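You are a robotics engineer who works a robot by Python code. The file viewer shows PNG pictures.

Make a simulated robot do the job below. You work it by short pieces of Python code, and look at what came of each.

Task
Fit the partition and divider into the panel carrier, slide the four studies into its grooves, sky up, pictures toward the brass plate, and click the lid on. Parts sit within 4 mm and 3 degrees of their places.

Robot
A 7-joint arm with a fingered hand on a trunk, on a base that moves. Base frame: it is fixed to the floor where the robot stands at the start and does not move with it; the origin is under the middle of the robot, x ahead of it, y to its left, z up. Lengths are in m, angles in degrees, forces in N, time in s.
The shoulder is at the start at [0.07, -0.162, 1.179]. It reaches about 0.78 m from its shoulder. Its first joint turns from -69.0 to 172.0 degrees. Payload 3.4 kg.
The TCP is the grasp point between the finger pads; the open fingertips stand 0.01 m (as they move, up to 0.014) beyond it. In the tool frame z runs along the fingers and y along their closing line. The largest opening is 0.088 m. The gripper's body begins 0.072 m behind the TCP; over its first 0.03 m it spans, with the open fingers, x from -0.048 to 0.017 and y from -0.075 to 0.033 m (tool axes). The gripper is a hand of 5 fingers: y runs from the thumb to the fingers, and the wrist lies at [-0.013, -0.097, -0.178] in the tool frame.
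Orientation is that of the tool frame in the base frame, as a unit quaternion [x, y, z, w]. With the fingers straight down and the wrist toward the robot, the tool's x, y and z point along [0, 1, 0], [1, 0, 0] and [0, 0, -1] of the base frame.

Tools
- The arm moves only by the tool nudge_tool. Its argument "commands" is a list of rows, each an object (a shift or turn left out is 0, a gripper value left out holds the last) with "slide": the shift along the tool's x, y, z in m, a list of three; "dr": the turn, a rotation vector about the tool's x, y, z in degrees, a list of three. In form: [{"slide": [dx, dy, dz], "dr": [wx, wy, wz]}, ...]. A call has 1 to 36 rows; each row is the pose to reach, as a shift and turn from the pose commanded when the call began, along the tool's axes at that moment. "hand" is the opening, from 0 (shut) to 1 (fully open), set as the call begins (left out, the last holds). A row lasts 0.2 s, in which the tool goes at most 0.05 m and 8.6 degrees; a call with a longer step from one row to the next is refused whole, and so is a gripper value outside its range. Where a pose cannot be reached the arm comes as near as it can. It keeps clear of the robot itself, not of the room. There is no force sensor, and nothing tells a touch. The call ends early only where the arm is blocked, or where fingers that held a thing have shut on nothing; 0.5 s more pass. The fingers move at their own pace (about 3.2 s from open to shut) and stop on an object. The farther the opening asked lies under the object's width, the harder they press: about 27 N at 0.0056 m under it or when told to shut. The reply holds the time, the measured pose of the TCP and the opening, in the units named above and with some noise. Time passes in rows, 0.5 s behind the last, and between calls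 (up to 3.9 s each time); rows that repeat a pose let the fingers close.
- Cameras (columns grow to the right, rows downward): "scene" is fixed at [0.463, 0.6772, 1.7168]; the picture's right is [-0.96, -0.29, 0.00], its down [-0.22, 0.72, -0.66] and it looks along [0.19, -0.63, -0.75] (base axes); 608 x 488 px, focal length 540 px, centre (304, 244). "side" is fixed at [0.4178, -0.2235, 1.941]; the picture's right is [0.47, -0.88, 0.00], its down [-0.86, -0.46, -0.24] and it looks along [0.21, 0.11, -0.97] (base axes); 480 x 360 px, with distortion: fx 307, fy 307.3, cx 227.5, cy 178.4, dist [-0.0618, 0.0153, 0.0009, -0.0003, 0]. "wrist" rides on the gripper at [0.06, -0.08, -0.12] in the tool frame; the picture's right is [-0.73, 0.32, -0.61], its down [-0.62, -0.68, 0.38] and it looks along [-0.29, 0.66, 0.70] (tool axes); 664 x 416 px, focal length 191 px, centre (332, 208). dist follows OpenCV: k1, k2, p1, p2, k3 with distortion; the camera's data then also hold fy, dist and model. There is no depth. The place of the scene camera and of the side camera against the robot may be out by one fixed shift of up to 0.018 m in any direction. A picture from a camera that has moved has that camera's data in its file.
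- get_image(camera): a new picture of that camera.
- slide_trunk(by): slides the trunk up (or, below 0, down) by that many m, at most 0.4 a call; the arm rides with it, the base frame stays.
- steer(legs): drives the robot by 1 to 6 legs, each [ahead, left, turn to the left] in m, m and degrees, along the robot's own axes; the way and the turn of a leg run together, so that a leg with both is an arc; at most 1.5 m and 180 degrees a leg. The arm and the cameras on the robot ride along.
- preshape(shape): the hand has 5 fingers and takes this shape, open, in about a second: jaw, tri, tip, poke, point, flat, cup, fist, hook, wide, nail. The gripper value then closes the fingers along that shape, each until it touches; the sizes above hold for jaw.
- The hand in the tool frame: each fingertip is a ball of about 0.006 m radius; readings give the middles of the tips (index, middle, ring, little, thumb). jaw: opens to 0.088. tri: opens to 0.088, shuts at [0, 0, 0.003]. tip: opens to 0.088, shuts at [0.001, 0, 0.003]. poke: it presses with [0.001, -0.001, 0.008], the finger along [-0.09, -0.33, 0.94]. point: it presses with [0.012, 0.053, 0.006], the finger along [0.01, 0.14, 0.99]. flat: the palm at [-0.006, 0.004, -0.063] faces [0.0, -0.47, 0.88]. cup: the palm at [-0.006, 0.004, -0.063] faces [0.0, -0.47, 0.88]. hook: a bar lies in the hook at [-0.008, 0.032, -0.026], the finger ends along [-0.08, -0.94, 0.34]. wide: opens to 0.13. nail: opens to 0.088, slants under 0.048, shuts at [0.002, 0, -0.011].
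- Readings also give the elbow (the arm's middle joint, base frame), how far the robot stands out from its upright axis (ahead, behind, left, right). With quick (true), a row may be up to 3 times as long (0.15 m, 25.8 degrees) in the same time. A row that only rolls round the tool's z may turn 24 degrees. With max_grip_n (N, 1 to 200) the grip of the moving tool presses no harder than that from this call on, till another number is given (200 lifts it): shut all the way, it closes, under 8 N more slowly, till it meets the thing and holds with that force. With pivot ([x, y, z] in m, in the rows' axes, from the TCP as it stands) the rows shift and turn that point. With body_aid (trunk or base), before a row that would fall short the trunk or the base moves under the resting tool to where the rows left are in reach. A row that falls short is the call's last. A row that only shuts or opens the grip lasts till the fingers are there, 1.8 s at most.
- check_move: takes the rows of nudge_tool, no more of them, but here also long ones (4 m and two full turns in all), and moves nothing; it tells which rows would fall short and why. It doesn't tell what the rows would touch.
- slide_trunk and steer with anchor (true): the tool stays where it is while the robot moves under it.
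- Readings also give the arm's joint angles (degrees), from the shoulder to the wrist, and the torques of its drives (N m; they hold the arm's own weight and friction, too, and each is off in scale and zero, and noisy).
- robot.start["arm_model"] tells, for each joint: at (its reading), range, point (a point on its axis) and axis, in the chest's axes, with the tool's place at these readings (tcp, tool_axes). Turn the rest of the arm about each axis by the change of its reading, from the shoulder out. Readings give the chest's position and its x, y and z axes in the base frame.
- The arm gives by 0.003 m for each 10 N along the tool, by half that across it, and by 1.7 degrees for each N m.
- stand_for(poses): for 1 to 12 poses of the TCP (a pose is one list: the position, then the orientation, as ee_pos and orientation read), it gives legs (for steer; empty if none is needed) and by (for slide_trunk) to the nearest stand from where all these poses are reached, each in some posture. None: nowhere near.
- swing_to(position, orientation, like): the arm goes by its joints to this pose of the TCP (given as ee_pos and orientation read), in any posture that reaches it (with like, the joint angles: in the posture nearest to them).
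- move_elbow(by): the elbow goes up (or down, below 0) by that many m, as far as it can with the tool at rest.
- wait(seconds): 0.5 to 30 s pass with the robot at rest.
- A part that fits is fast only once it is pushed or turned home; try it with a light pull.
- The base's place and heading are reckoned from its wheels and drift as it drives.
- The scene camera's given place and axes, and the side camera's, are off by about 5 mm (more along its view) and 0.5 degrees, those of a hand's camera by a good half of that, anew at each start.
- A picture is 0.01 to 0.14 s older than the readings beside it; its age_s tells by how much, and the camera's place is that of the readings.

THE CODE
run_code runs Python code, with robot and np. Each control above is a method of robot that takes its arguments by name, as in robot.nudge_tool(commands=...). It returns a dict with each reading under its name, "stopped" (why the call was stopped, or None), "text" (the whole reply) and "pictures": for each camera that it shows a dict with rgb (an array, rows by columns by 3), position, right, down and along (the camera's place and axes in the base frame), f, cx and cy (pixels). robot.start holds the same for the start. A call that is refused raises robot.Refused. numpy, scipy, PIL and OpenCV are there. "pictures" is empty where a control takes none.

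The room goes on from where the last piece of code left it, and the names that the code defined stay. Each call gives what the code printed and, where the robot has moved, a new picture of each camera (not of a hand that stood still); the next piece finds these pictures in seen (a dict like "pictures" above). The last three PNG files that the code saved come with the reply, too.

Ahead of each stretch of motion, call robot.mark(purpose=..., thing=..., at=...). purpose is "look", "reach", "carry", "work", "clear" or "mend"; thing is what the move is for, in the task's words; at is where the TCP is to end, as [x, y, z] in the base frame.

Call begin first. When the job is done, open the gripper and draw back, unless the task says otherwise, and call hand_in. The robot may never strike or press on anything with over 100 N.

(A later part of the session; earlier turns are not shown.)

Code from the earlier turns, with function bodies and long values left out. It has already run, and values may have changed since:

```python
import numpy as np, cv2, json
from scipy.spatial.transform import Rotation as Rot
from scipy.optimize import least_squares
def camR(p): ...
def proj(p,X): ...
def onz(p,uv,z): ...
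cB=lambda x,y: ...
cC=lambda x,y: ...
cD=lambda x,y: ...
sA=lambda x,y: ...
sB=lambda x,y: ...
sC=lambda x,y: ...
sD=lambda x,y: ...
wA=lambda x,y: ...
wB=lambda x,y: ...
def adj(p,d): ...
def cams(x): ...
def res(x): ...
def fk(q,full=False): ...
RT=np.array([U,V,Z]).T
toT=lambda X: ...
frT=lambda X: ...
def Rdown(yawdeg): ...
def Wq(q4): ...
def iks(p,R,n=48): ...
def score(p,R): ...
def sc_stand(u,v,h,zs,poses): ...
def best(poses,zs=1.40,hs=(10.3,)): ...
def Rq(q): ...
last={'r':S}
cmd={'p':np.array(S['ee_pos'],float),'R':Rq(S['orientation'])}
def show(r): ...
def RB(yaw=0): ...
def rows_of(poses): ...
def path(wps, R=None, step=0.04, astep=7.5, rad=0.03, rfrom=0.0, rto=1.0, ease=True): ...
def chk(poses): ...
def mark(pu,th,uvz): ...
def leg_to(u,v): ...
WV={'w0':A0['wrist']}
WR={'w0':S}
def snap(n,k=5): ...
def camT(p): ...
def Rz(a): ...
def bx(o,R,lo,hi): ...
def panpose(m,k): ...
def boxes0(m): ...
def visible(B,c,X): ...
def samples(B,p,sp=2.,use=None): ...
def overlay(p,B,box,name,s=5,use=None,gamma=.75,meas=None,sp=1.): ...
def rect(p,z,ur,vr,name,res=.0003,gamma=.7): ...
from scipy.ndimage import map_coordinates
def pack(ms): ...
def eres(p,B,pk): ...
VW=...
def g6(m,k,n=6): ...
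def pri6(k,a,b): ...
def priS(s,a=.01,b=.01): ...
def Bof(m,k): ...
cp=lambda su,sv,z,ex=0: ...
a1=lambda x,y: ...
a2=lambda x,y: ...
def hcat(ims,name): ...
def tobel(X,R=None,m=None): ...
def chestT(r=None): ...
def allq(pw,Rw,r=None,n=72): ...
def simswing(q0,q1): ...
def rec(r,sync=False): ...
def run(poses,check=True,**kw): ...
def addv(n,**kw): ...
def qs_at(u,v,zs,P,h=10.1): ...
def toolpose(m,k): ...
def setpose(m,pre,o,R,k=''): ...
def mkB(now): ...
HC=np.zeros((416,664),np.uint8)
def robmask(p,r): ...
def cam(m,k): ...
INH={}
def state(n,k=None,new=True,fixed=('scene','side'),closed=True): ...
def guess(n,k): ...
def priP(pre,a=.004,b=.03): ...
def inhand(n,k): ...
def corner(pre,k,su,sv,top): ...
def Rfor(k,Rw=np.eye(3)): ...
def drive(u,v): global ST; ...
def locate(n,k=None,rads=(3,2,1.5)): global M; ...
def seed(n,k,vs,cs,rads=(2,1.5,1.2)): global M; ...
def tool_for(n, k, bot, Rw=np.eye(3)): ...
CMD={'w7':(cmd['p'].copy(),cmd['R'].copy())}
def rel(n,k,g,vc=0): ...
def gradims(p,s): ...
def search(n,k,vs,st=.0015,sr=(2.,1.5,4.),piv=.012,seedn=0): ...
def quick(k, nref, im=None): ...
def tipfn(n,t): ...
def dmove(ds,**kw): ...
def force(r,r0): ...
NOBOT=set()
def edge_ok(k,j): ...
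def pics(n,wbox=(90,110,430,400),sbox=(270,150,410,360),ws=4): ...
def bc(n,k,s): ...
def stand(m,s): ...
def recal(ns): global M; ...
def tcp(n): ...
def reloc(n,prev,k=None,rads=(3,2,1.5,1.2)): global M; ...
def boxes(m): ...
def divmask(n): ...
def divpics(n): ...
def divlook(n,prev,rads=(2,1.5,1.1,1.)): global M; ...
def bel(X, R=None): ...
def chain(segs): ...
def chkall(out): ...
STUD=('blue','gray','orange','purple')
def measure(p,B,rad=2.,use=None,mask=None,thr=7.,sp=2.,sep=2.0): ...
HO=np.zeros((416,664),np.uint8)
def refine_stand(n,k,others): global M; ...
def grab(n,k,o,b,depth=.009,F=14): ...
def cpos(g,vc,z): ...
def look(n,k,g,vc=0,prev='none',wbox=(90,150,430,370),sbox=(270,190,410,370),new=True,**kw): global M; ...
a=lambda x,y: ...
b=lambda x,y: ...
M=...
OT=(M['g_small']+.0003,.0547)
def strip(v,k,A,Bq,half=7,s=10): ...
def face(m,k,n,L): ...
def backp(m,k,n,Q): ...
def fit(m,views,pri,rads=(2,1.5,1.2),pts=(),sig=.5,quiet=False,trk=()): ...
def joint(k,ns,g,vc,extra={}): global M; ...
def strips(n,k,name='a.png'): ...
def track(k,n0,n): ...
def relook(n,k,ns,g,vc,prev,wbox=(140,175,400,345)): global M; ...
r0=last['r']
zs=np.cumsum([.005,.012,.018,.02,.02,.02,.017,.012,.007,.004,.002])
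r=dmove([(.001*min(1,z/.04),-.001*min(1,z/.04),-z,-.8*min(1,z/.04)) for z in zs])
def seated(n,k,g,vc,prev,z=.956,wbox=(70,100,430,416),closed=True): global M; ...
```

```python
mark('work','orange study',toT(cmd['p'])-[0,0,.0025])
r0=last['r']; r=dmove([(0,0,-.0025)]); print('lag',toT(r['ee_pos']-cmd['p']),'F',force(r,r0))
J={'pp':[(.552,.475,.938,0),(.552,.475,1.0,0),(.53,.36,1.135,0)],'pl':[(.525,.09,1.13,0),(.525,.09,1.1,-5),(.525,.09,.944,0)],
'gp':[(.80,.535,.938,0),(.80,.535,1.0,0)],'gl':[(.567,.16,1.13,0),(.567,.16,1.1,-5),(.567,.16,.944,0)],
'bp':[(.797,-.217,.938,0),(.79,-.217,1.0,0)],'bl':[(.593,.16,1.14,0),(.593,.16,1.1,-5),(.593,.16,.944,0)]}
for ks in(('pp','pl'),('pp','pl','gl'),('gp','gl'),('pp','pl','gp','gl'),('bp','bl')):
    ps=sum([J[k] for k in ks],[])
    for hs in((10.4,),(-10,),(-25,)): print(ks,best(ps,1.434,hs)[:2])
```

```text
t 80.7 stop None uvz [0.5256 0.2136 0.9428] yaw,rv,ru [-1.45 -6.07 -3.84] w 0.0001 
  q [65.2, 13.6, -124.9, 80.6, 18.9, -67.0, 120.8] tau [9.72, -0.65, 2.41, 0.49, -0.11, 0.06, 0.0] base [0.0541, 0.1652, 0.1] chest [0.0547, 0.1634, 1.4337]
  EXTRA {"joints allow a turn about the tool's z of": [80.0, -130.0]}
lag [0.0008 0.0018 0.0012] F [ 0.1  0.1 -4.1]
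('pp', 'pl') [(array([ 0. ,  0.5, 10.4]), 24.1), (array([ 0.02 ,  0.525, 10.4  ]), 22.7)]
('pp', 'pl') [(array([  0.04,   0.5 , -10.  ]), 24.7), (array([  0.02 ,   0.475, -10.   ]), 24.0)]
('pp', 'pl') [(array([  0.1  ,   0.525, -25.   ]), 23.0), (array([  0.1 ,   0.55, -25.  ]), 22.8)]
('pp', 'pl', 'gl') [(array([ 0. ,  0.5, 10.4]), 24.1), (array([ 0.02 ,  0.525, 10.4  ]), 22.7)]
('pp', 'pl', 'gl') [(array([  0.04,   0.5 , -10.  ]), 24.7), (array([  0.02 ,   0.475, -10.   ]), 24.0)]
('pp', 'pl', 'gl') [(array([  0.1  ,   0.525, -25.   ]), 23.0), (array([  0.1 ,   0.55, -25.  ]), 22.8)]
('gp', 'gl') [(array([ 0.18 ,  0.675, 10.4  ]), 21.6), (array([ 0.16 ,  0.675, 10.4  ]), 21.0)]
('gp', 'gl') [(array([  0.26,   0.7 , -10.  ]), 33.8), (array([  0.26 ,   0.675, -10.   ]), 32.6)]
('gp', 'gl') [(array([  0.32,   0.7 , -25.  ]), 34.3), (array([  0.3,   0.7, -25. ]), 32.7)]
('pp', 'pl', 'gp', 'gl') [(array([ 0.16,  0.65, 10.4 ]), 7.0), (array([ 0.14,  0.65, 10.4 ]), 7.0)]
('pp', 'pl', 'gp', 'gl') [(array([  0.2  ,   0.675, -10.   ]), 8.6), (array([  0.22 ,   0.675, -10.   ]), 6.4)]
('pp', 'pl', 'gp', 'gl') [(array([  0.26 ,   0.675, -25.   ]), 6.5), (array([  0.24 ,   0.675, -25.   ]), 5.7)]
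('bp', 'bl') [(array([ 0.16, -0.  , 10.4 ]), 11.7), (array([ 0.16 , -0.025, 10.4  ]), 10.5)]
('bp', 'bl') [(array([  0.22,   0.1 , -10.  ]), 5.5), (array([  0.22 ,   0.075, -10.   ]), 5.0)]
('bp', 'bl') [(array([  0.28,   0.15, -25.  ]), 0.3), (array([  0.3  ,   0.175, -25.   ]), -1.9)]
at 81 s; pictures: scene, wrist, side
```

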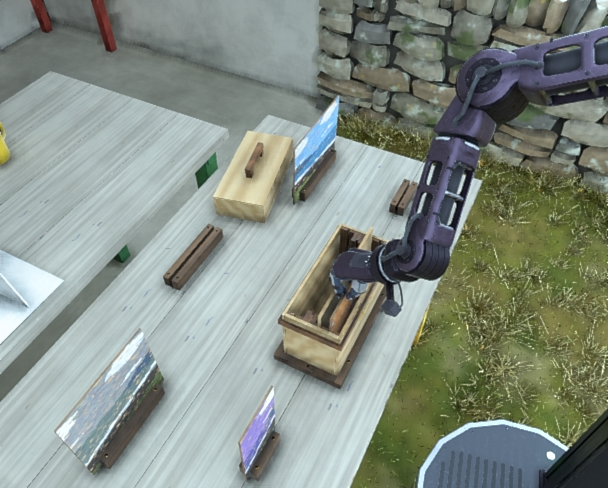

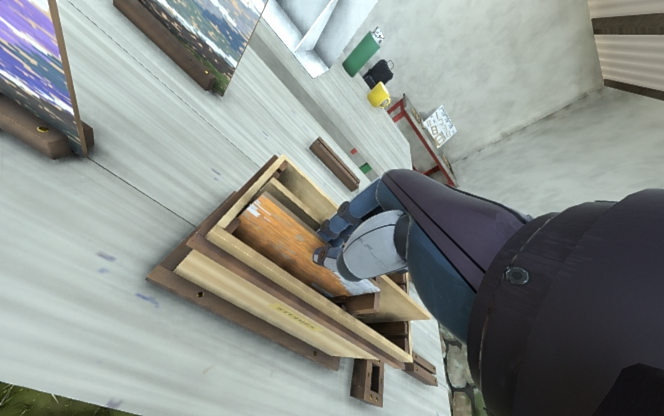

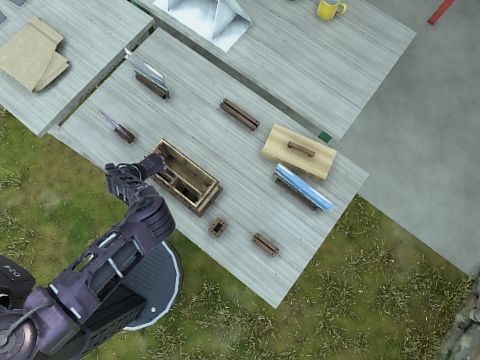

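```python
print('leg foot',onz(cam(M,'w0'),(195,286),0),onz(cam(M,'w0'),(201,292),0),onz(cam(M,'scene'),(415,346),0))
mark('clear','orange study',toT(cmd['p'])+[0,0,.05])
r=run([(cmd['p'],cmd['R'])],hand=.13)
p0=toT(cmd['p']); g=bel((.551,.470,.995))
mark('reach','purple study',bel((.553,.470,.942)))
r=run([(cmd['p']+[0,0,.006],cmd['R'])]+path([p0+[0,0,.04],g-[0,.30,0]],RB(),step=.016,rad=.02,rfrom=.3))
r=drive(.02,.47)
n='w31'; vs=state(n,closed=False); VW[n]['mask']=HO|HC; locate(n,rads=(6,4,3,2,1.5)); print(tcp(n))
pics(n,(120,130,480,416),(200,300,400,488))
```

```text
leg foot [ 0.4336 -0.3419  0.    ] [ 0.4311 -0.382   0.    ] [ 0.4378 -0.3487  0.    ]
t 82.1 stop None uvz [0.5244 0.2137 0.9421] yaw,rv,ru [-1.3  -6.17 -3.91] w 0.012 
  q [65.0, 13.5, -125.0, 80.5, 18.8, -67.0, 120.9] tau [12.28, 0.25, 2.92, -0.45, -0.53, -0.44, 0.05] base [0.0541, 0.1652, 0.1] chest [0.0554, 0.1629, 1.4343]
  EXTRA {"joints allow a turn about the tool's z of": [80.0, -130.0]}
t 84.2 stop None uvz [0.5538 0.1787 0.9903] yaw,rv,ru [ 0.16 -0.16  0.01] w 0.0103 
  q [74.1, 24.3, -123.3, 88.7, 26.9, -57.5, 113.0] tau [12.06, 0.61, 3.7, 0.47, -0.35, -0.23, 0.07] base [0.0541, 0.1652, 0.1] chest [0.0566, 0.1625, 1.4353]
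  EXTRA {"joints allow a turn about the tool's z of": [90.0, -130.0]}
t 86.3 stop None uvz [0.5493 0.4733 0.9906] yaw,rv,ru [-0.09  0.09  0.07] w 0.0103 
  q [74.1, 24.3, -123.2, 88.7, 26.9, -57.6, 113.0] tau [12.12, -0.72, 4.0, 0.37, -0.39, -0.03, 0.01] base [0.1041, 0.4614, 0.2] chest [0.1038, 0.4546, 1.4349]
w31 cam in tool [ 0.06   -0.0802 -0.1206] [-39.2514  45.773  136.0241]
w31 889 med|e| 0.15; 
S3_0 -5.7±1.2, S3_1 -7.7±1.6, S3_2 -0.4±2.4, w31_d0 -0.0±1.2, w31_d1 -0.1±1.2, w31_d2 0.6±0.1, w31_d3 2.7±0.4, w31_d4 -0.6±0.4, w31_d5 0.1±2.4
[0.5457 0.4644 0.995 ]
at 86 s; pictures: scene, wrist, side, a.png, b.png
```

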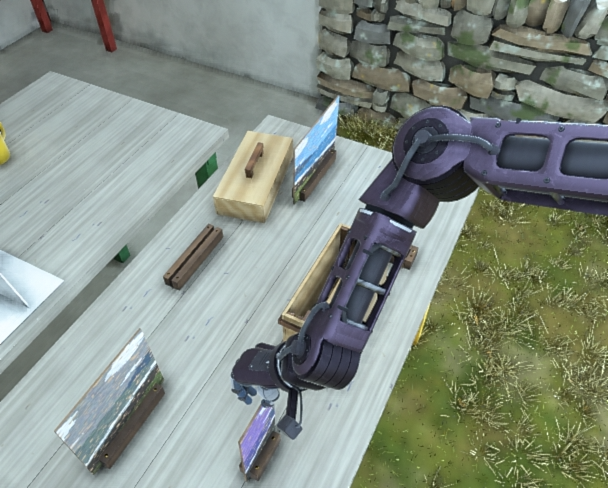

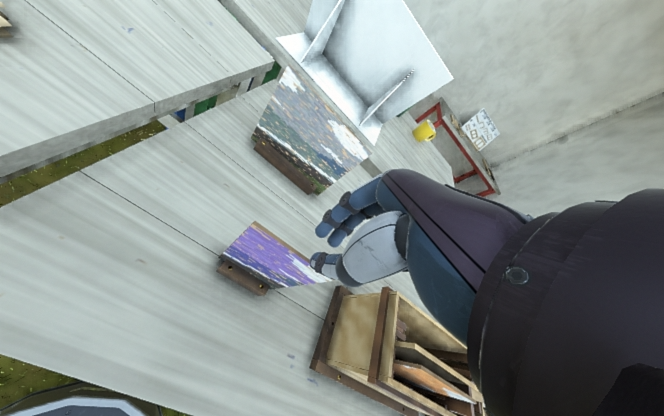

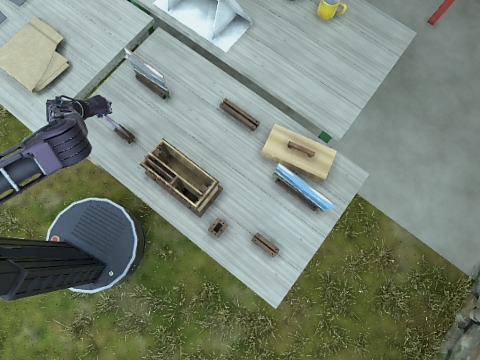

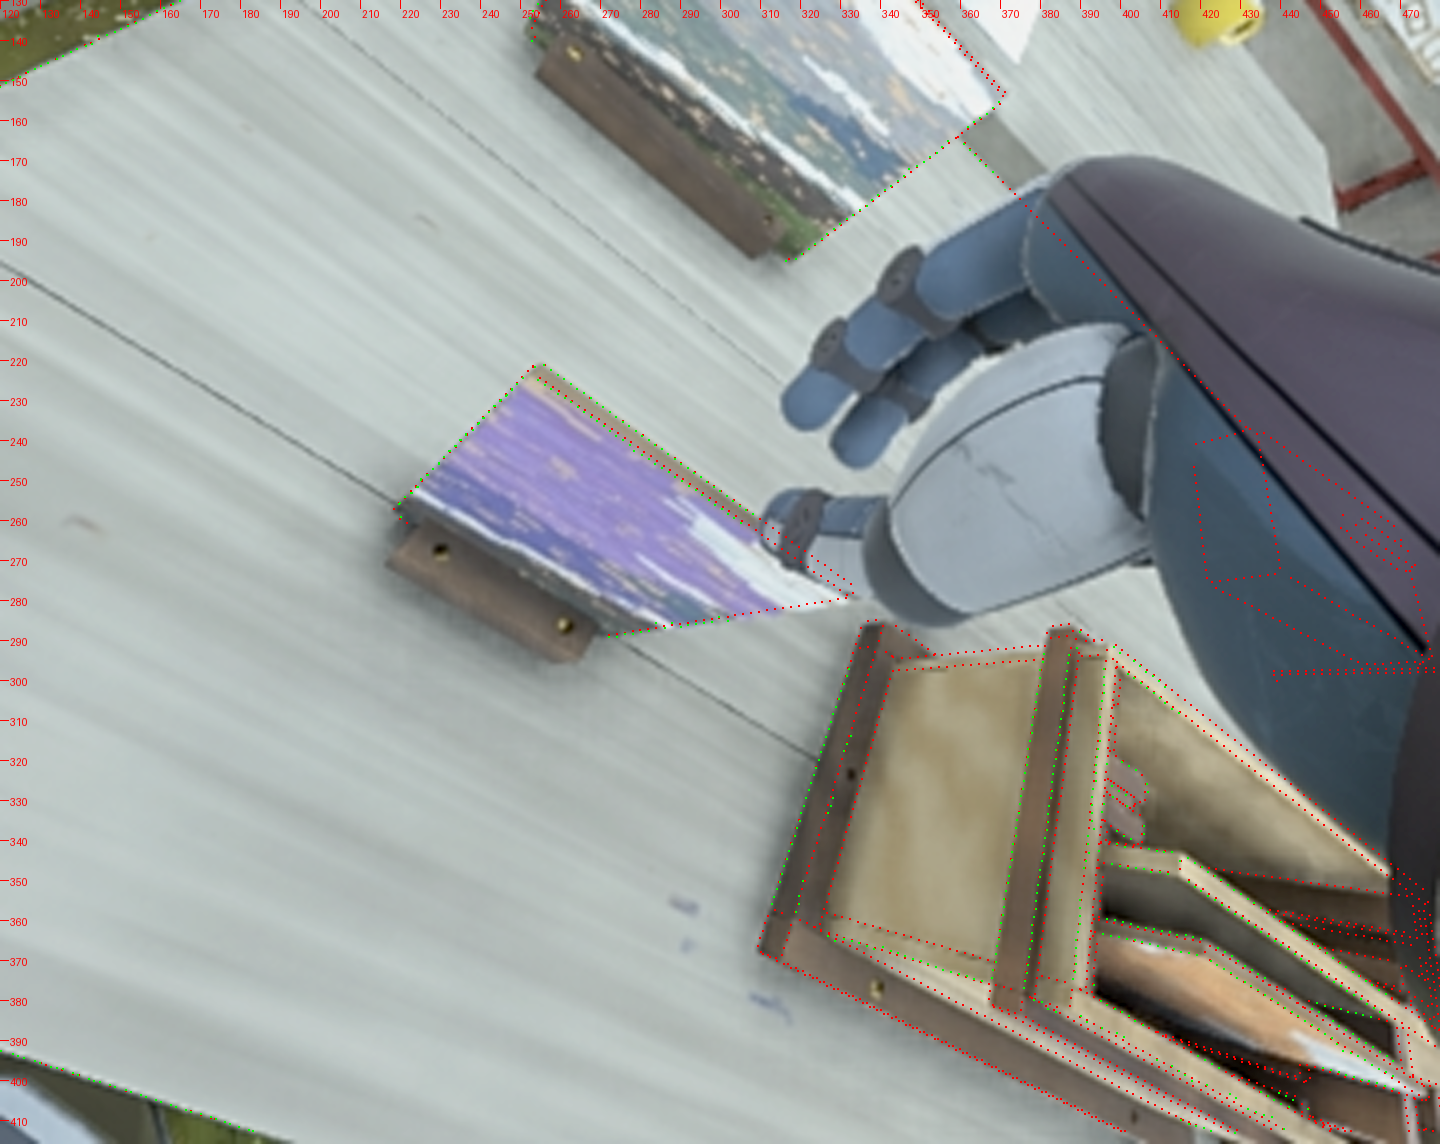

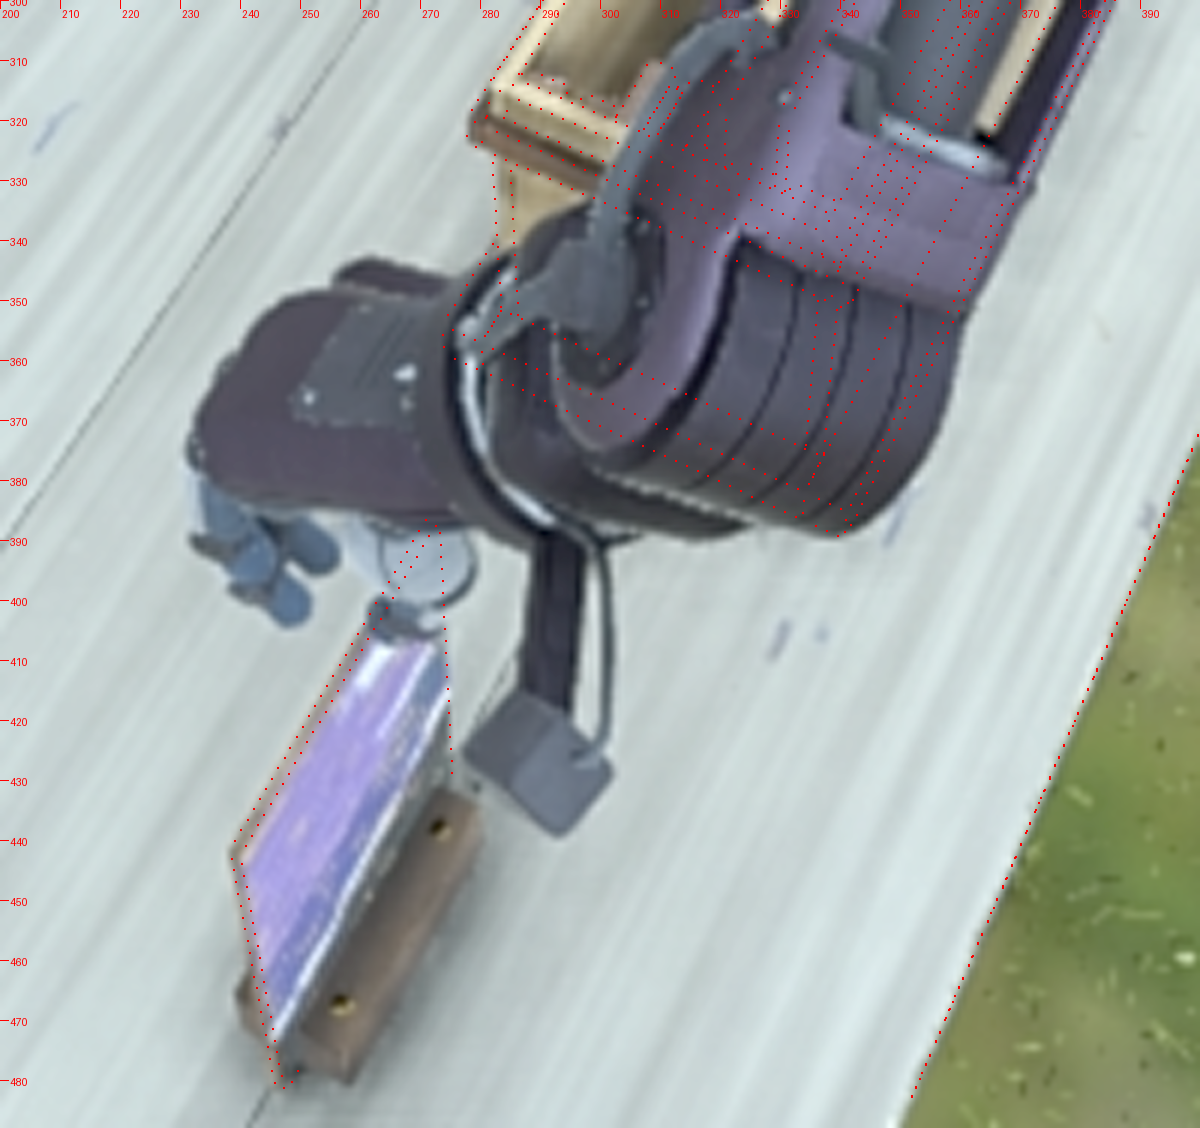

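```python
for k in STUD: M[k+'_t']=.0033
for k in('purple','gray','blue'): M[k+'_h']=.1803
o,b=refine_stand('w31','purple',['scene','w25','w26','w30']); M['purple_t']=.0033; M['purple_h']=.1803
def grab(n,k,o,b,depth=.009,F=14):
    d=np.array([b[0],o[1],o[2]-depth])-tcp(n); print('delta',d)
    t,Rt=toolpose(M,n); INH[k]=(Rt.T@(np.array([b[0],o[1],o[2]])-t-d),Rt.T@Rz(M[k+'_yaw']))
    e=np.array([(o[0]-b[0])*.5,0,0])
    dmove([(d+e)*[.5,.5,.15],(d+e)*[1,.9,.42],d*[1,1,.7]+e,d*[1,1,.9],d],hand=.28)
    r=run([(cmd['p'],cmd['R'])],hand=0.,max_grip_n=F); print(r['fingertips'])
grab('w31','purple',o,b)
```

```text
w31 879 med|e| 0.12; scene 117 med|e| 0.18; w25 198 med|e| 0.10; w26 233 med|e| 0.15; w30 157 med|e| 0.11; 
w31_d0 -0.3±0.1, w31_d1 0.4±0.3, w31_d2 0.5±0.1, w31_d3 1.7±0.6, w31_d4 -1.2±0.4, w31_d5 0.3±0.3, purple_u 548.4±0.1, purple_v 469.9±0.1, purple_z 950.2±0.2, purple_w 98.4±0.2, purple_h 179.5±1.5, purple_t 3.7±0.0, purple_rv -25.9±0.7, purple_yaw 2.9±1.0
top [0.5484 0.4699 0.9502] bottom [0.5531 0.4699 0.7707] tcp [0.5455 0.4648 0.995 ]
delta [ 0.0076  0.0051 -0.0538]
t 87.6 stop None uvz [0.5566 0.4806 0.9371] yaw,rv,ru [-0.09  0.07 -0.09] w 0.023 
  q [66.0, 19.5, -122.1, 74.4, 24.0, -50.9, 112.2] tau [12.32, -0.19, 3.35, 0.4, -0.43, -0.09, 0.07] base [0.1041, 0.4615, 0.2] chest [0.1045, 0.4568, 1.4344]
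  EXTRA {"joints allow a turn about the tool's z of": [70.0, -100.0]}
t 89.0 stop None uvz [0.5568 0.4806 0.9373] yaw,rv,ru [-0.    0.07 -0.09] w 0.0 
  q [66.1, 19.6, -122.1, 74.5, 23.9, -50.9, 112.3] tau [12.16, -0.41, 3.19, 0.09, -0.43, -0.1, 0.07] base [0.1041, 0.4615, 0.2] chest [0.1047, 0.4568, 1.4343]
  EXTRA {"joints allow a turn about the tool's z of": [70.0, -100.0]}
[[0.0074, 0.0052, 0.0044], [-0.0067, 0.0051, 0.0028], [-0.0217, -0.0052, -0.0482], [-0.0294, -0.0073, -0.0529], [0.0003, -0.0068, 0.0018]]
at 89 s; pictures: scene, wrist, side
```

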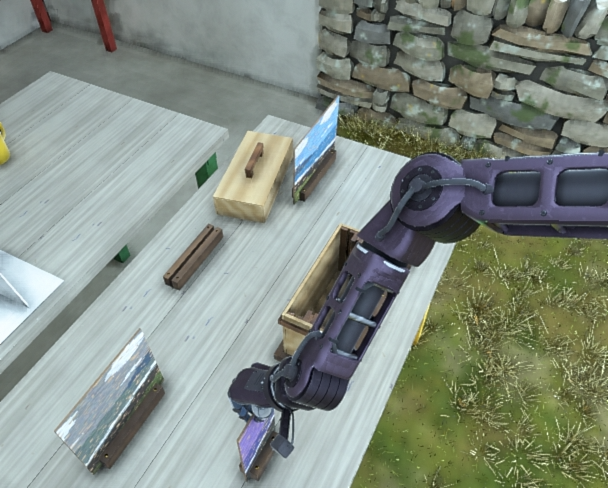

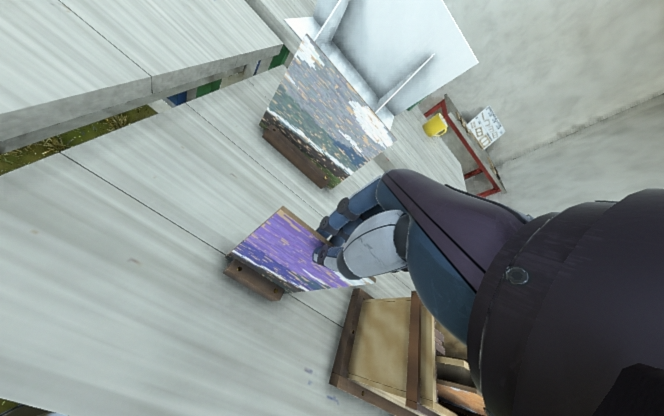

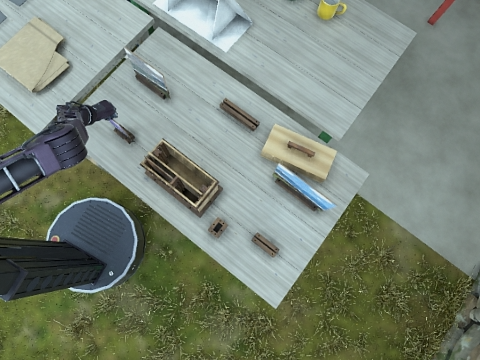

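```python
PT_=(M['g_small']+.0003,-.0695)
def Rtilt(rv=0,ru=0,yaw=0): return RT@Rot.from_rotvec([ru,rv,0],degrees=True).as_matrix()@Rdown(yaw)
mark('carry','purple study',bel(cpos(*PT_,.947)))
p0=toT(cmd['p']); h=bel(cpos(PT_[0],PT_[1]-.002,.958+.172),Rtilt(-4))
ps=[(cmd['p']+[0,0,.005],cmd['R'])]+path([p0+[0,0,.08],np.array([.535,.38,1.155]),h+[0,.06,.026],h],Rtilt(-4),step=.03,rad=.05,rfrom=.12,rto=.7)
r=run(ps); print(r['fingertips'])
INH['purple']=(INH['purple'][0],Rdown(0).T@Rot.from_euler('y',4.5,degrees=True).as_matrix())
v=look('w32','purple',*PT_,sr=(2,2,3)); pics('w32',(140,150,400,345),(300,140,420,330),5); strips('w32','purple','c.png')
```

```text
t 93.5 stop None uvz [0.5223 0.0938 1.1272] yaw,rv,ru [ 0.06 -4.09 -0.28] w 0.0 
  q [95.0, 92.1, -122.1, 102.9, 50.8, -28.8, 46.4] tau [5.37, -0.66, 5.23, 0.08, -0.15, 0.31, -0.01] base [0.1041, 0.4615, 0.2] chest [0.1027, 0.4562, 1.4327]
  EXTRA {"joints allow a turn about the tool's z of": [130.0, 0.0]}
[[0.007, 0.004, 0.0051], [-0.0073, 0.0055, 0.0044], [-0.021, -0.0053, -0.0547], [-0.0309, -0.0052, -0.0583], [-0.0004, -0.0064, 0.0017]]
w32 cam in tool [ 0.0589 -0.0801 -0.1196] [-39.3803  45.6952 136.1585]
w32 1291 med|e| 0.20; 
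w32_d0 2.2±0.1, w32_d1 4.3±0.2, w32_d2 -0.3±0.1, w32_d3 0.2±0.3, w32_d4 0.6±0.3, w32_d5 3.4±0.3
  search [121, 121, 121, 112, 112] of 160 [-0.9 -0.8 -0.2 -0.5  0.8  0.4]
w32 1409 med|e| 0.17; w32scene 0 ; w32side 609 med|e| 0.10; 
w32_d0 2.3±0.1, w32_d1 4.2±0.2, w32_d2 -0.2±0.1, w32_d3 0.4±0.3, w32_d4 0.9±0.3, w32_d5 3.2±0.3, purple@w32_u 518.8±0.4, purple@w32_v 86.5±0.3, purple@w32_z 1139.7±0.7, purple@w32_yaw 30.2±4.3, purple@w32_rv 35.5±1.6, purple@w32_ru -18.8±2.5
w32 purple top in tool [-3.7998  1.5191 -5.2527] rot(u,v,z) [-0.7895  6.1689  1.6171]
   bottom corners [0.5139 0.034  0.9604] [0.5109 0.1323 0.9587] top [0.5188 0.0865 1.1397]
  rel mm: bot- [ -6.9 -48.9 960.4] bot+ [ -9.7  49.4 958.7] botc [ -8.3   0.3 959.6] top [  -1.9    3.6 1139.7]
at 94 s; pictures: scene, wrist, side, a.png, b.png, c.png
```

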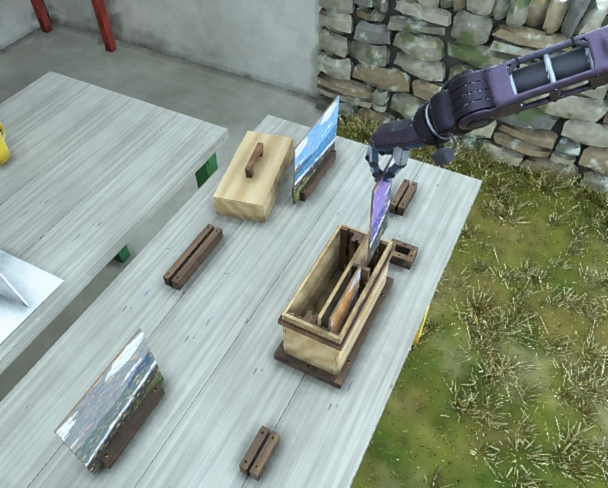

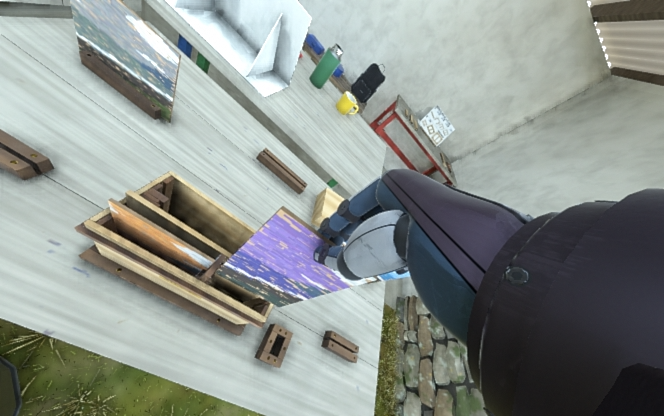

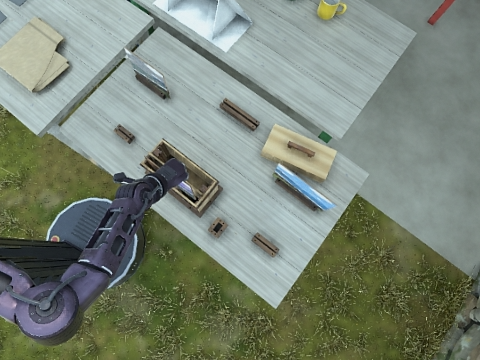

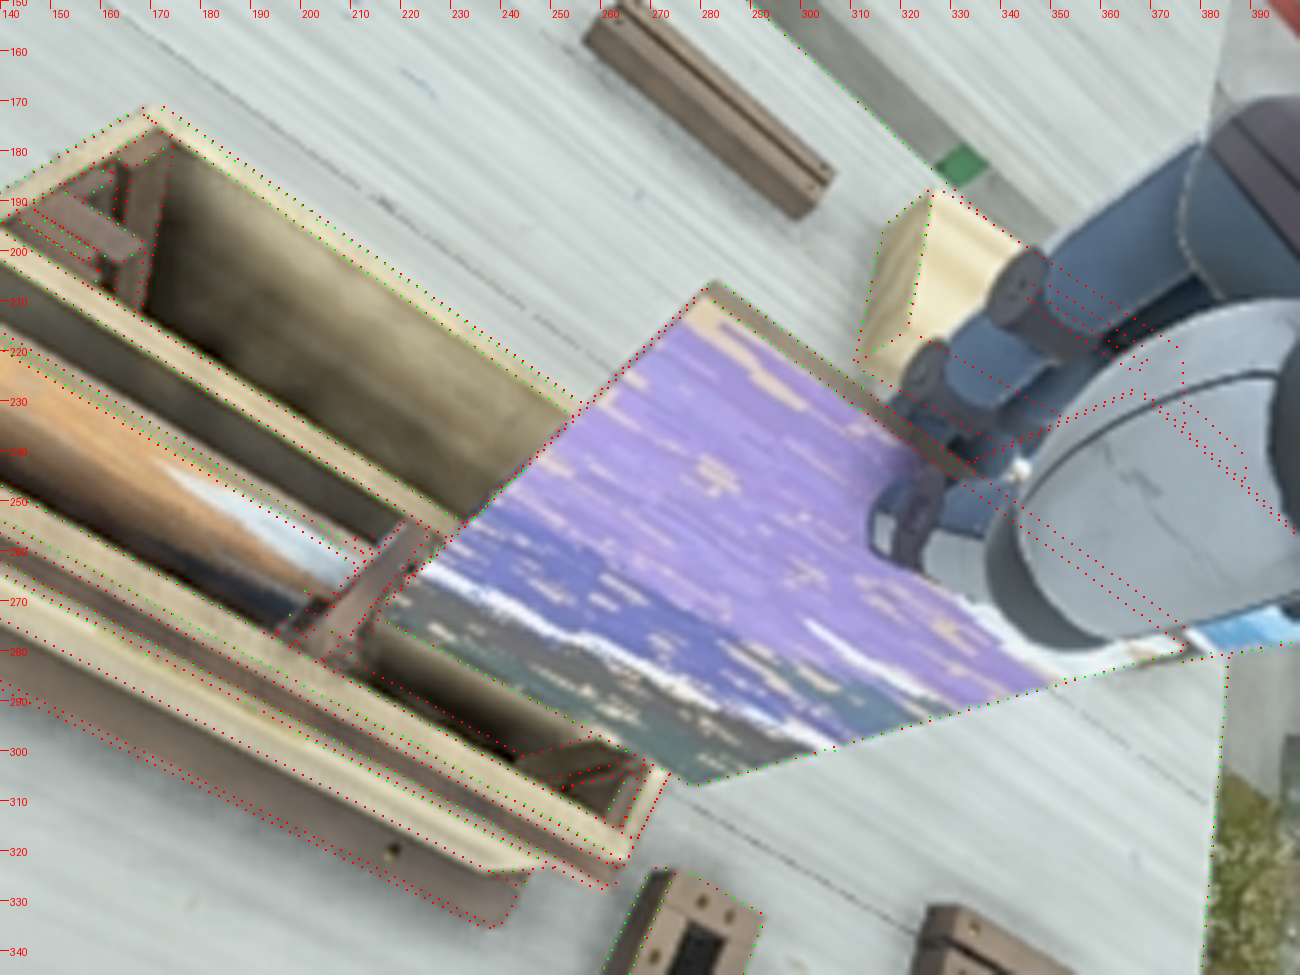

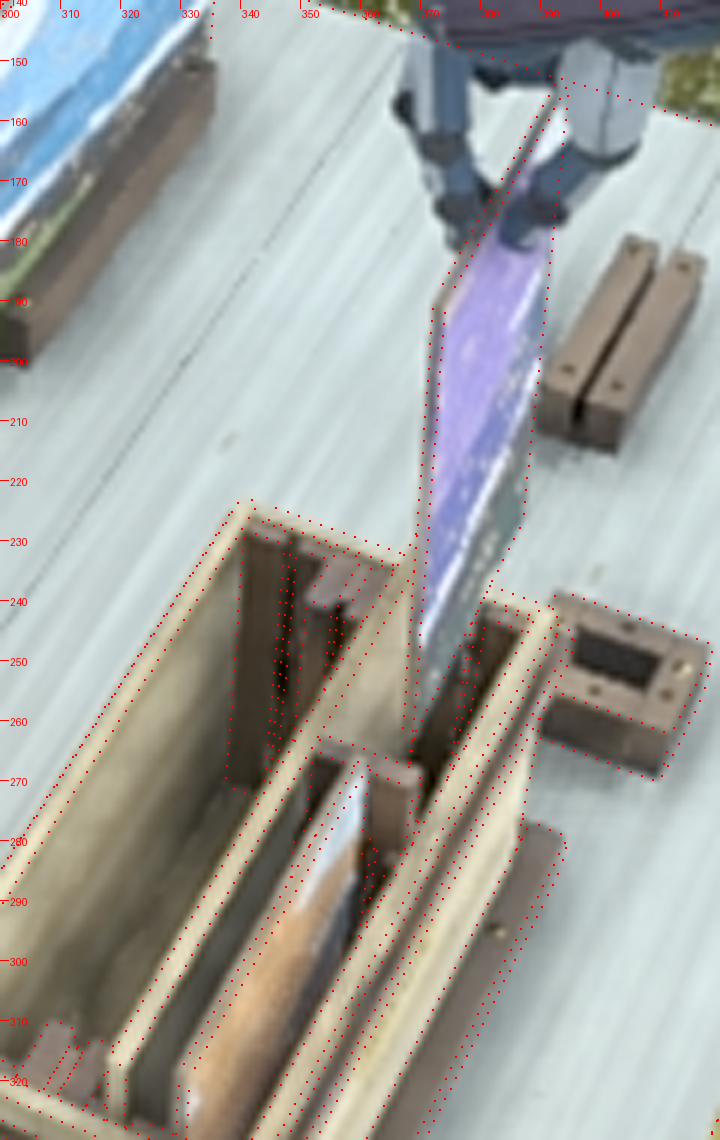

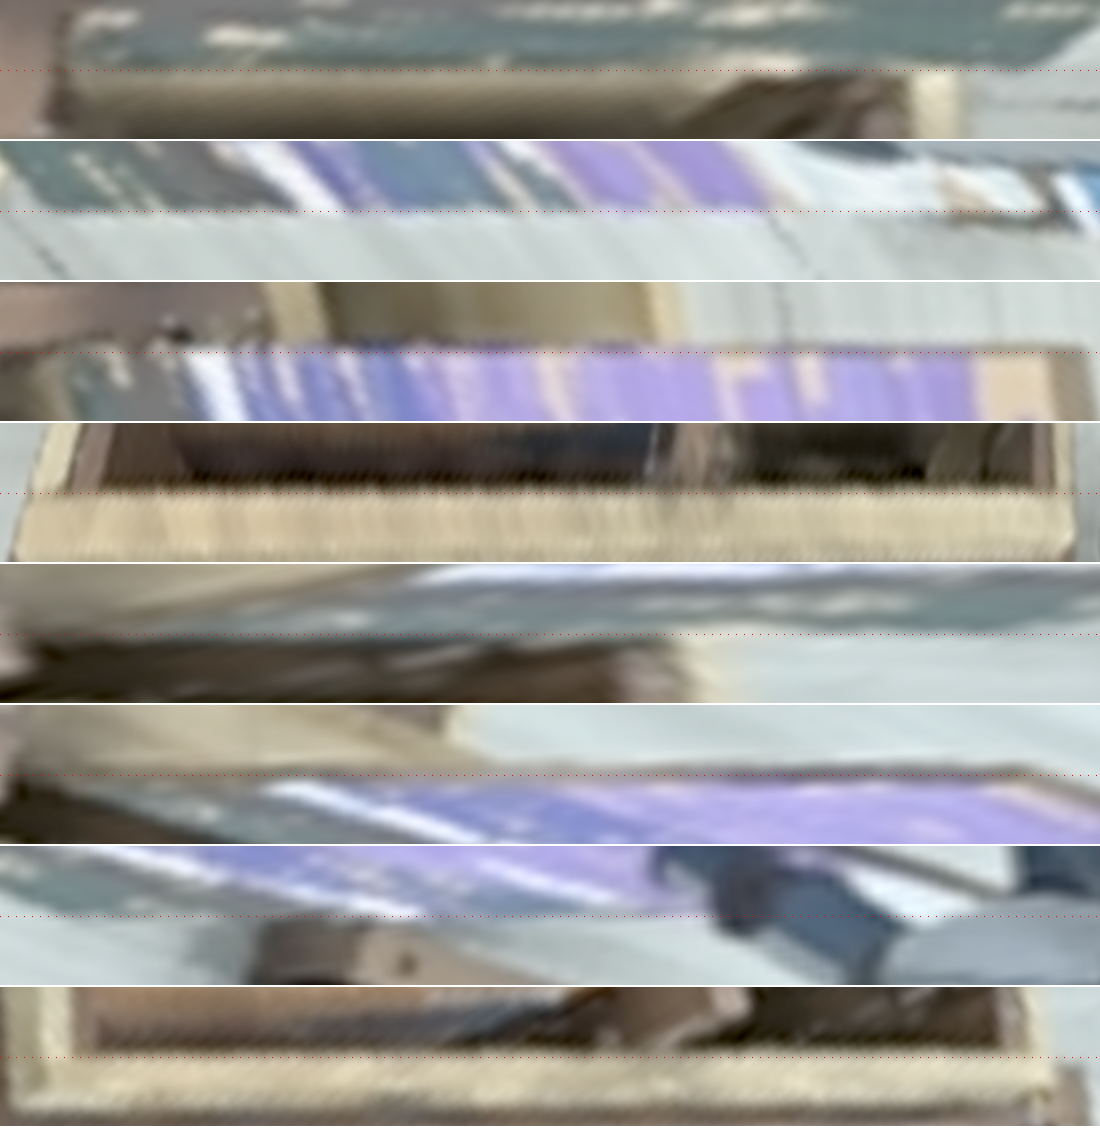

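```python
def robmask(p,r):
    c,Rc=chestT(r); pp,R,pt=fk(r['joint angles'],True); H,W=p['rgb'].shape[:2]
    Rt=Rq(r['orientation']); e=np.array(r['ee_pos']); T=lambda a:e+Rt@np.array(a)+[0,0,.004]; C=lambda a:c+Rc@np.array(a)
    caps=[(C(pt[1]),C(pt[3]),.07),(C(pt[3]),C(pt[5]),.06),(C(pt[5]),T([-.013,-.01,-.08]),.05),(T([0,0,-.06]),T([0,0,-.018]),.034),(T([.06,-.08,-.12]),T([0,-.06,-.13]),.03),(C([0,0,-.25]),C([0,0,.0]),.19),(C([0,0,0]),C([0,0,.35]),.12),(C([-.1,0,-1.2]),C([-.1,0,0]),.17)]
    yy,xx=np.mgrid[:H,:W]; d=np.stack([(xx+.5-p['cx'])/p['f'],(yy+.5-p['cy'])/p['f'],np.ones((H,W))],-1)@camR(p); d/=np.linalg.norm(d,axis=2,keepdims=True); m=np.zeros((H,W),bool)
    for a,b,rad in caps:
        for x in toT(np.linspace(a,b,12))-p['position']:
            t=d@x; m|=(t>0)&(x@x-t*t<rad*rad)
    return m.astype(np.uint8)
VW['w32scene']['mask']=robmask(cam(M,'w32scene'),WR['w32'])
joint('purple',['w32'],*PT_)
PRw=Rz(-.005)
def settle(n,k,T,Rw,dv0,dv1,z0):
    p1,R=tool_for(n,k,(T[0],T[1]+dv0,z0),Rw); p2,R=tool_for(n,k,(T[0],T[1]+dv1,M['zr']+.004),Rw)
    r=run(path([toT(p1)],R,astep=1.1,step=.008,ease=False)+[(p1+(p2-p1)*t,R) for t in(.2,.48,.76,.93,1)]); print(r['fingertips'])
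settle('w32','purple',PT_,PRw,-.003,-.001,.953)
relook('w33','purple',['w32'],*PT_,'w32')
```

```text
{'_w': 98.5, '_h': 180.3, '_t': 3.3} {}
w32 purple top in tool [-3.8978  1.6589 -4.9664] rot(u,v,z) [-0.78    6.1933  1.5519]
   bottom corners [0.5139 0.0339 0.9601] [0.511  0.1323 0.9584] top [0.519  0.0864 1.1394]
  rel mm: bot- [ -6.8 -49.  960.1] bot+ [ -9.5  49.4 958.4] botc [ -8.2   0.2 959.2] top [  -1.7    3.6 1139.4]
t 96.0 stop None uvz [0.5237 0.0898 1.0898] yaw,rv,ru [-2.02 -6.12  0.77] w 0.0 
  q [89.6, 88.2, -126.5, 98.6, 31.7, -20.5, 69.2] tau [5.61, -0.3, 4.65, 0.25, -0.21, 0.24, 0.05] base [0.1041, 0.4615, 0.2] chest [0.1027, 0.4561, 1.4327]
  EXTRA {"joints allow a turn about the tool's z of": [160.0, 0.0]}
[[0.007, 0.004, 0.0051], [-0.0073, 0.0055, 0.0044], [-0.0205, -0.005, -0.0547], [-0.0309, -0.0052, -0.0583], [-0.0005, -0.0072, 0.0017]]
w33 cam in tool [ 0.0586 -0.0789 -0.1193] [-39.2005  45.6182 135.9043]
w33 1468 med|e| 0.18; 
w33_d0 1.2±0.1, w33_d1 4.5±0.1, w33_d2 0.5±0.1, w33_d3 1.0±0.3, w33_d4 -0.0±0.2, w33_d5 0.1±0.3
  track w32 w33 corr 0.988 [-0.2 -0.1  0.  -0.2  0.1  0.5]
{'_w': 98.2, '_h': 180.2, '_t': 3.3} {}
w32 purple top in tool [-3.7007  1.5063 -5.0653] rot(u,v,z) [-0.7736  6.1859  1.3944]
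   bottom corners [0.5137 0.0343 0.9603] [0.5111 0.1324 0.9586] top [0.5188 0.0866 1.1395]
  rel mm: bot- [ -7.1 -48.6 960.3] bot+ [ -9.5  49.5 958.6] botc [ -8.3   0.5 959.4] top [  -1.9    3.7 1139.5]
w33 purple top in tool [-3.8806  1.5105 -4.7652] rot(u,v,z) [-0.8718  6.3055  1.6899]
   bottom corners [0.5193 0.0336 0.9218] [0.5196 0.1318 0.922 ] top [0.5201 0.0824 1.1021]
  rel mm: bot- [ -1.5 -49.2 921.8] bot+ [ -1.  49. 922.] botc [ -1.3  -0.1 921.9] top [  -0.6   -0.5 1102.1]
at 96 s; pictures: scene, wrist, side, a.png, b.png, c.png
```

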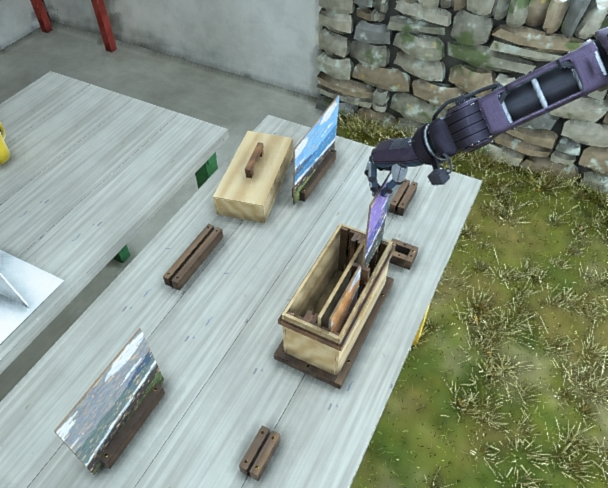

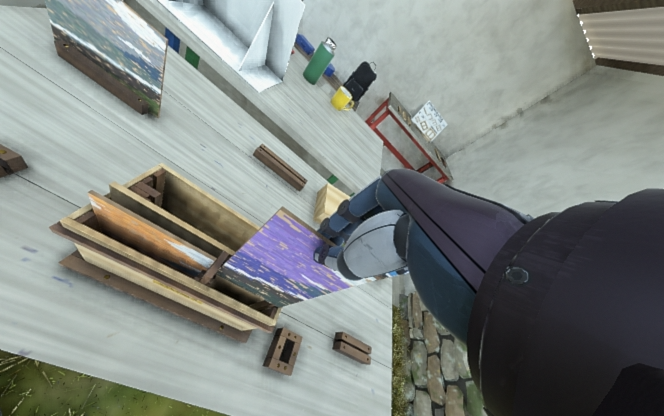

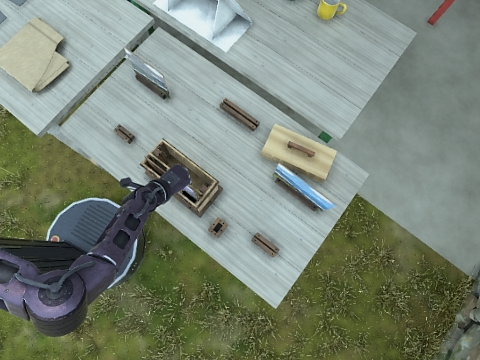

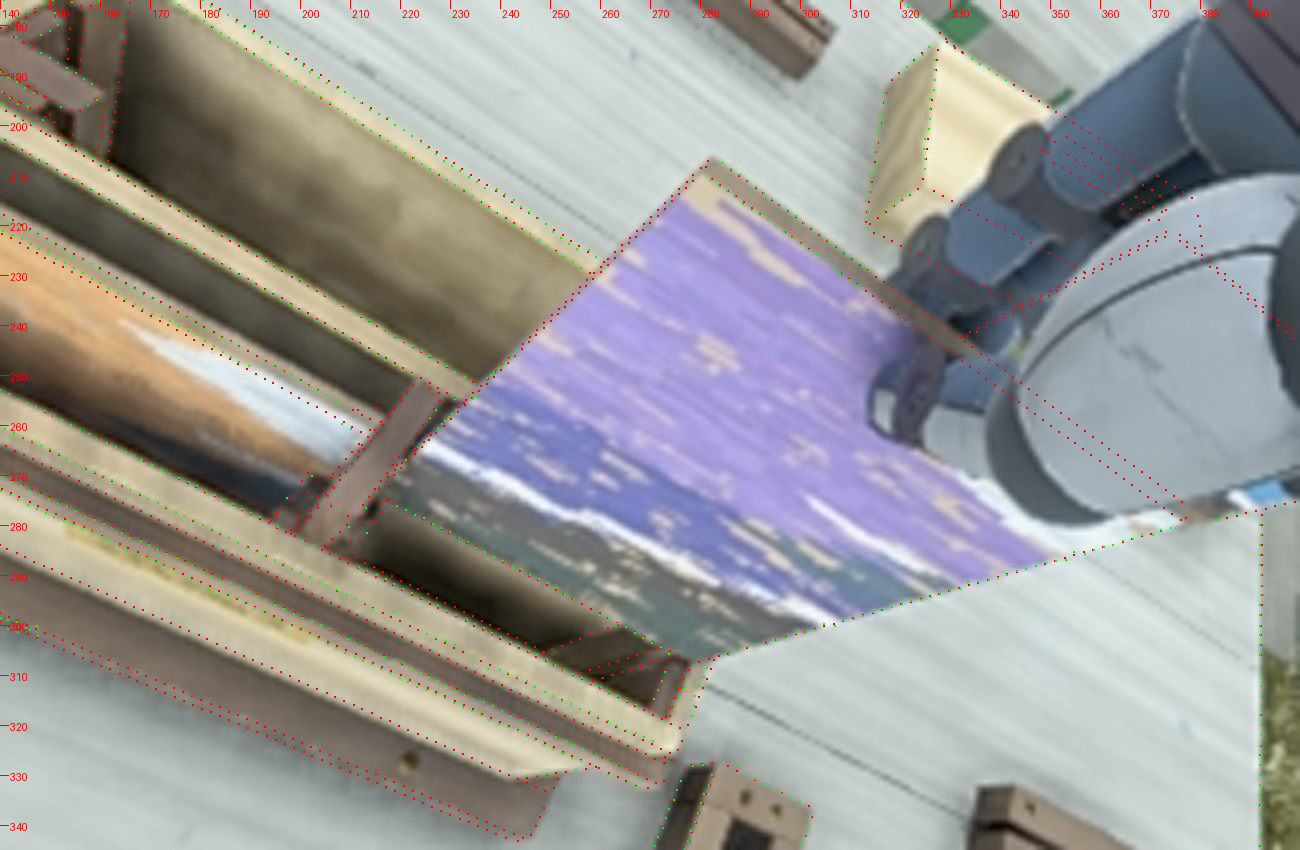

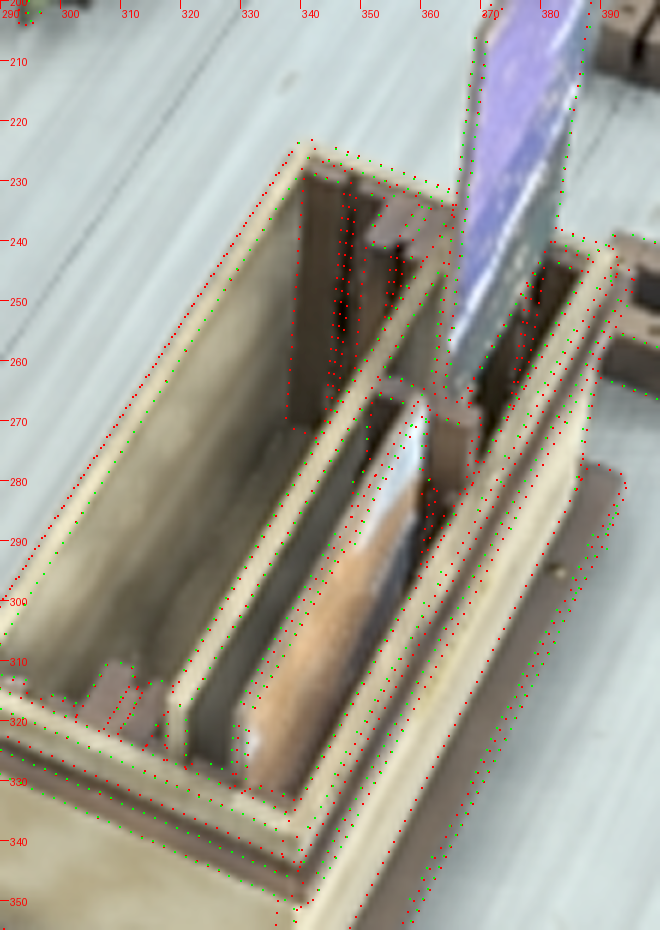

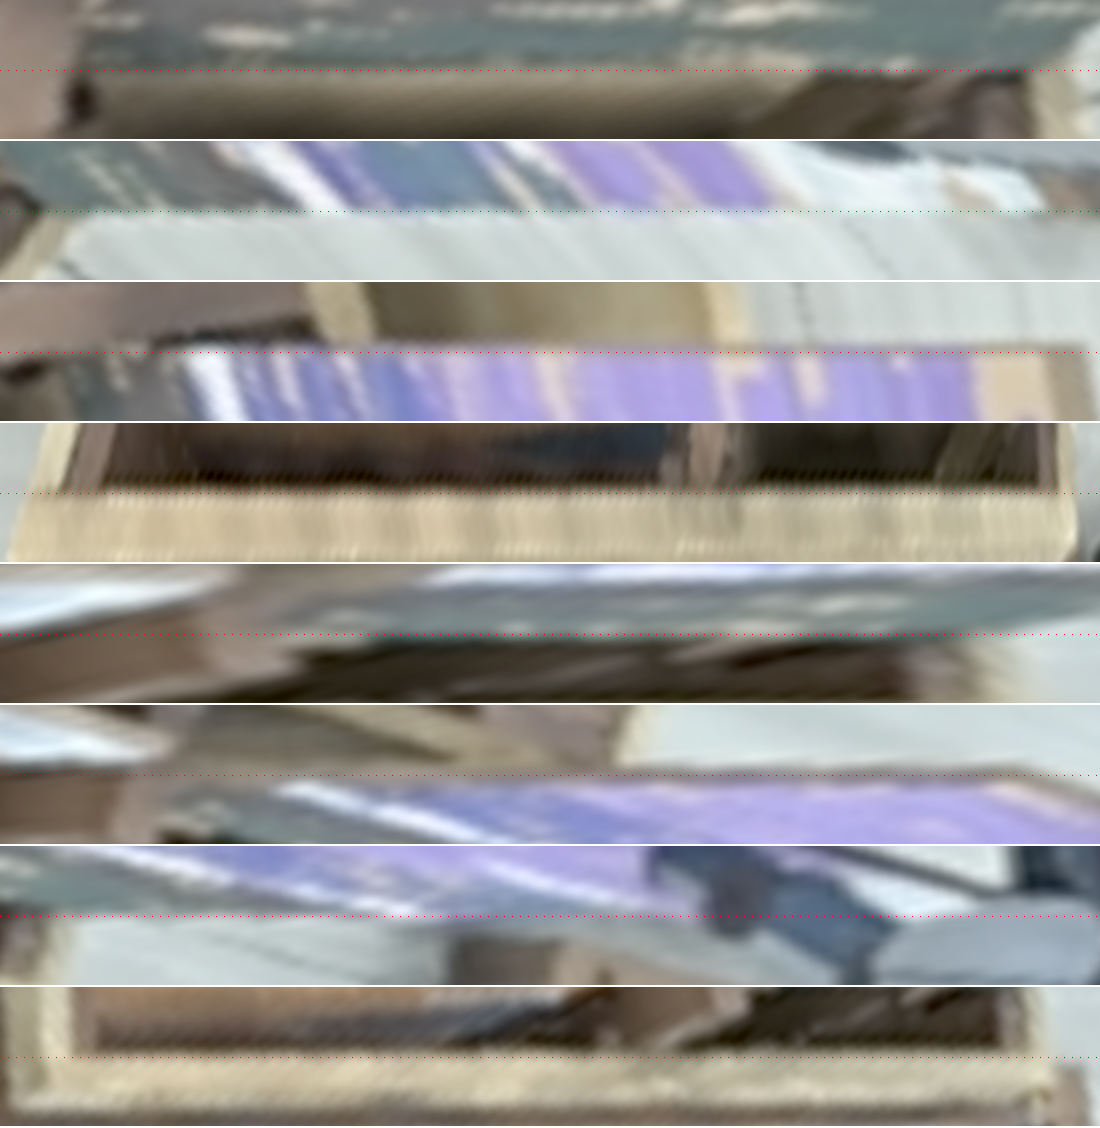

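```python
r0=last['r']
r=dmove([(.0013,0,-.002),(.0013,0,-.005),(.0013,0,-.0085),(.0013,0,-.0115)]); print('lag',toT(r['ee_pos']-cmd['p']),toT(r0['ee_pos']-CMD['w33'][0]),'F',force(r,r0),r['fingertips'])
relook('w34','purple',['w32'],*PT_,'w33')
```

```text
t 97.2 stop None uvz [0.5257 0.0906 1.0786] yaw,rv,ru [-1.92 -6.03  0.85] w 0.0 
  q [86.8, 86.2, -126.4, 96.6, 25.9, -18.9, 76.1] tau [5.19, -0.06, 4.48, -0.13, -0.22, 0.15, 0.05] base [0.1041, 0.4615, 0.2] chest [0.1028, 0.4561, 1.4327]
  EXTRA {"joints allow a turn about the tool's z of": [160.0, 0.0]}
lag [-0.0008  0.0036  0.0018] [-0.0015  0.0028  0.0015] F [ 0.2 -0.5 -0.8] [[0.007, 0.004, 0.0051], [-0.0073, 0.0055, 0.0044], [-0.0205, -0.005, -0.0547], [-0.0309, -0.0052, -0.0583], [-0.0005, -0.0072, 0.0017]]
w34 cam in tool [ 0.0578 -0.0787 -0.1197] [-39.3723  45.7833 136.0674]
w34 1483 med|e| 0.17; 
w34_d0 1.0±0.1, w34_d1 4.9±0.2, w34_d2 -0.4±0.1, w34_d3 0.1±0.3, w34_d4 0.8±0.2, w34_d5 1.7±0.3
  track w32 w34 corr 0.988 [-0.1  0.1  0.2 -0.3  0.1 -0.2]
{'_w': 98.2, '_h': 180.2, '_t': 3.3} {}
w32 purple top in tool [-3.6729  1.4961 -5.0757] rot(u,v,z) [-0.7534  6.1895  1.3861]
   bottom corners [0.5136 0.0343 0.9603] [0.511  0.1325 0.9586] top [0.5188 0.0866 1.1395]
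  rel mm: bot- [ -7.1 -48.5 960.3] bot+ [ -9.5  49.6 958.6] botc [ -8.3   0.6 959.5] top [  -1.9    3.8 1139.5]
w34 purple top in tool [-3.8169  1.5852 -4.6355] rot(u,v,z) [-0.9938  6.3754  1.613 ]
   bottom corners [0.5211 0.0336 0.9103] [0.5216 0.1318 0.9104] top [0.5222 0.0826 1.0906]
  rel mm: bot- [  0.4 -49.3 910.3] bot+ [  1.   48.9 910.4] botc [  0.7  -0.2 910.4] top [   1.5   -0.3 1090.6]
at 97 s; pictures: scene, wrist, side, a.png, b.png, c.png
```

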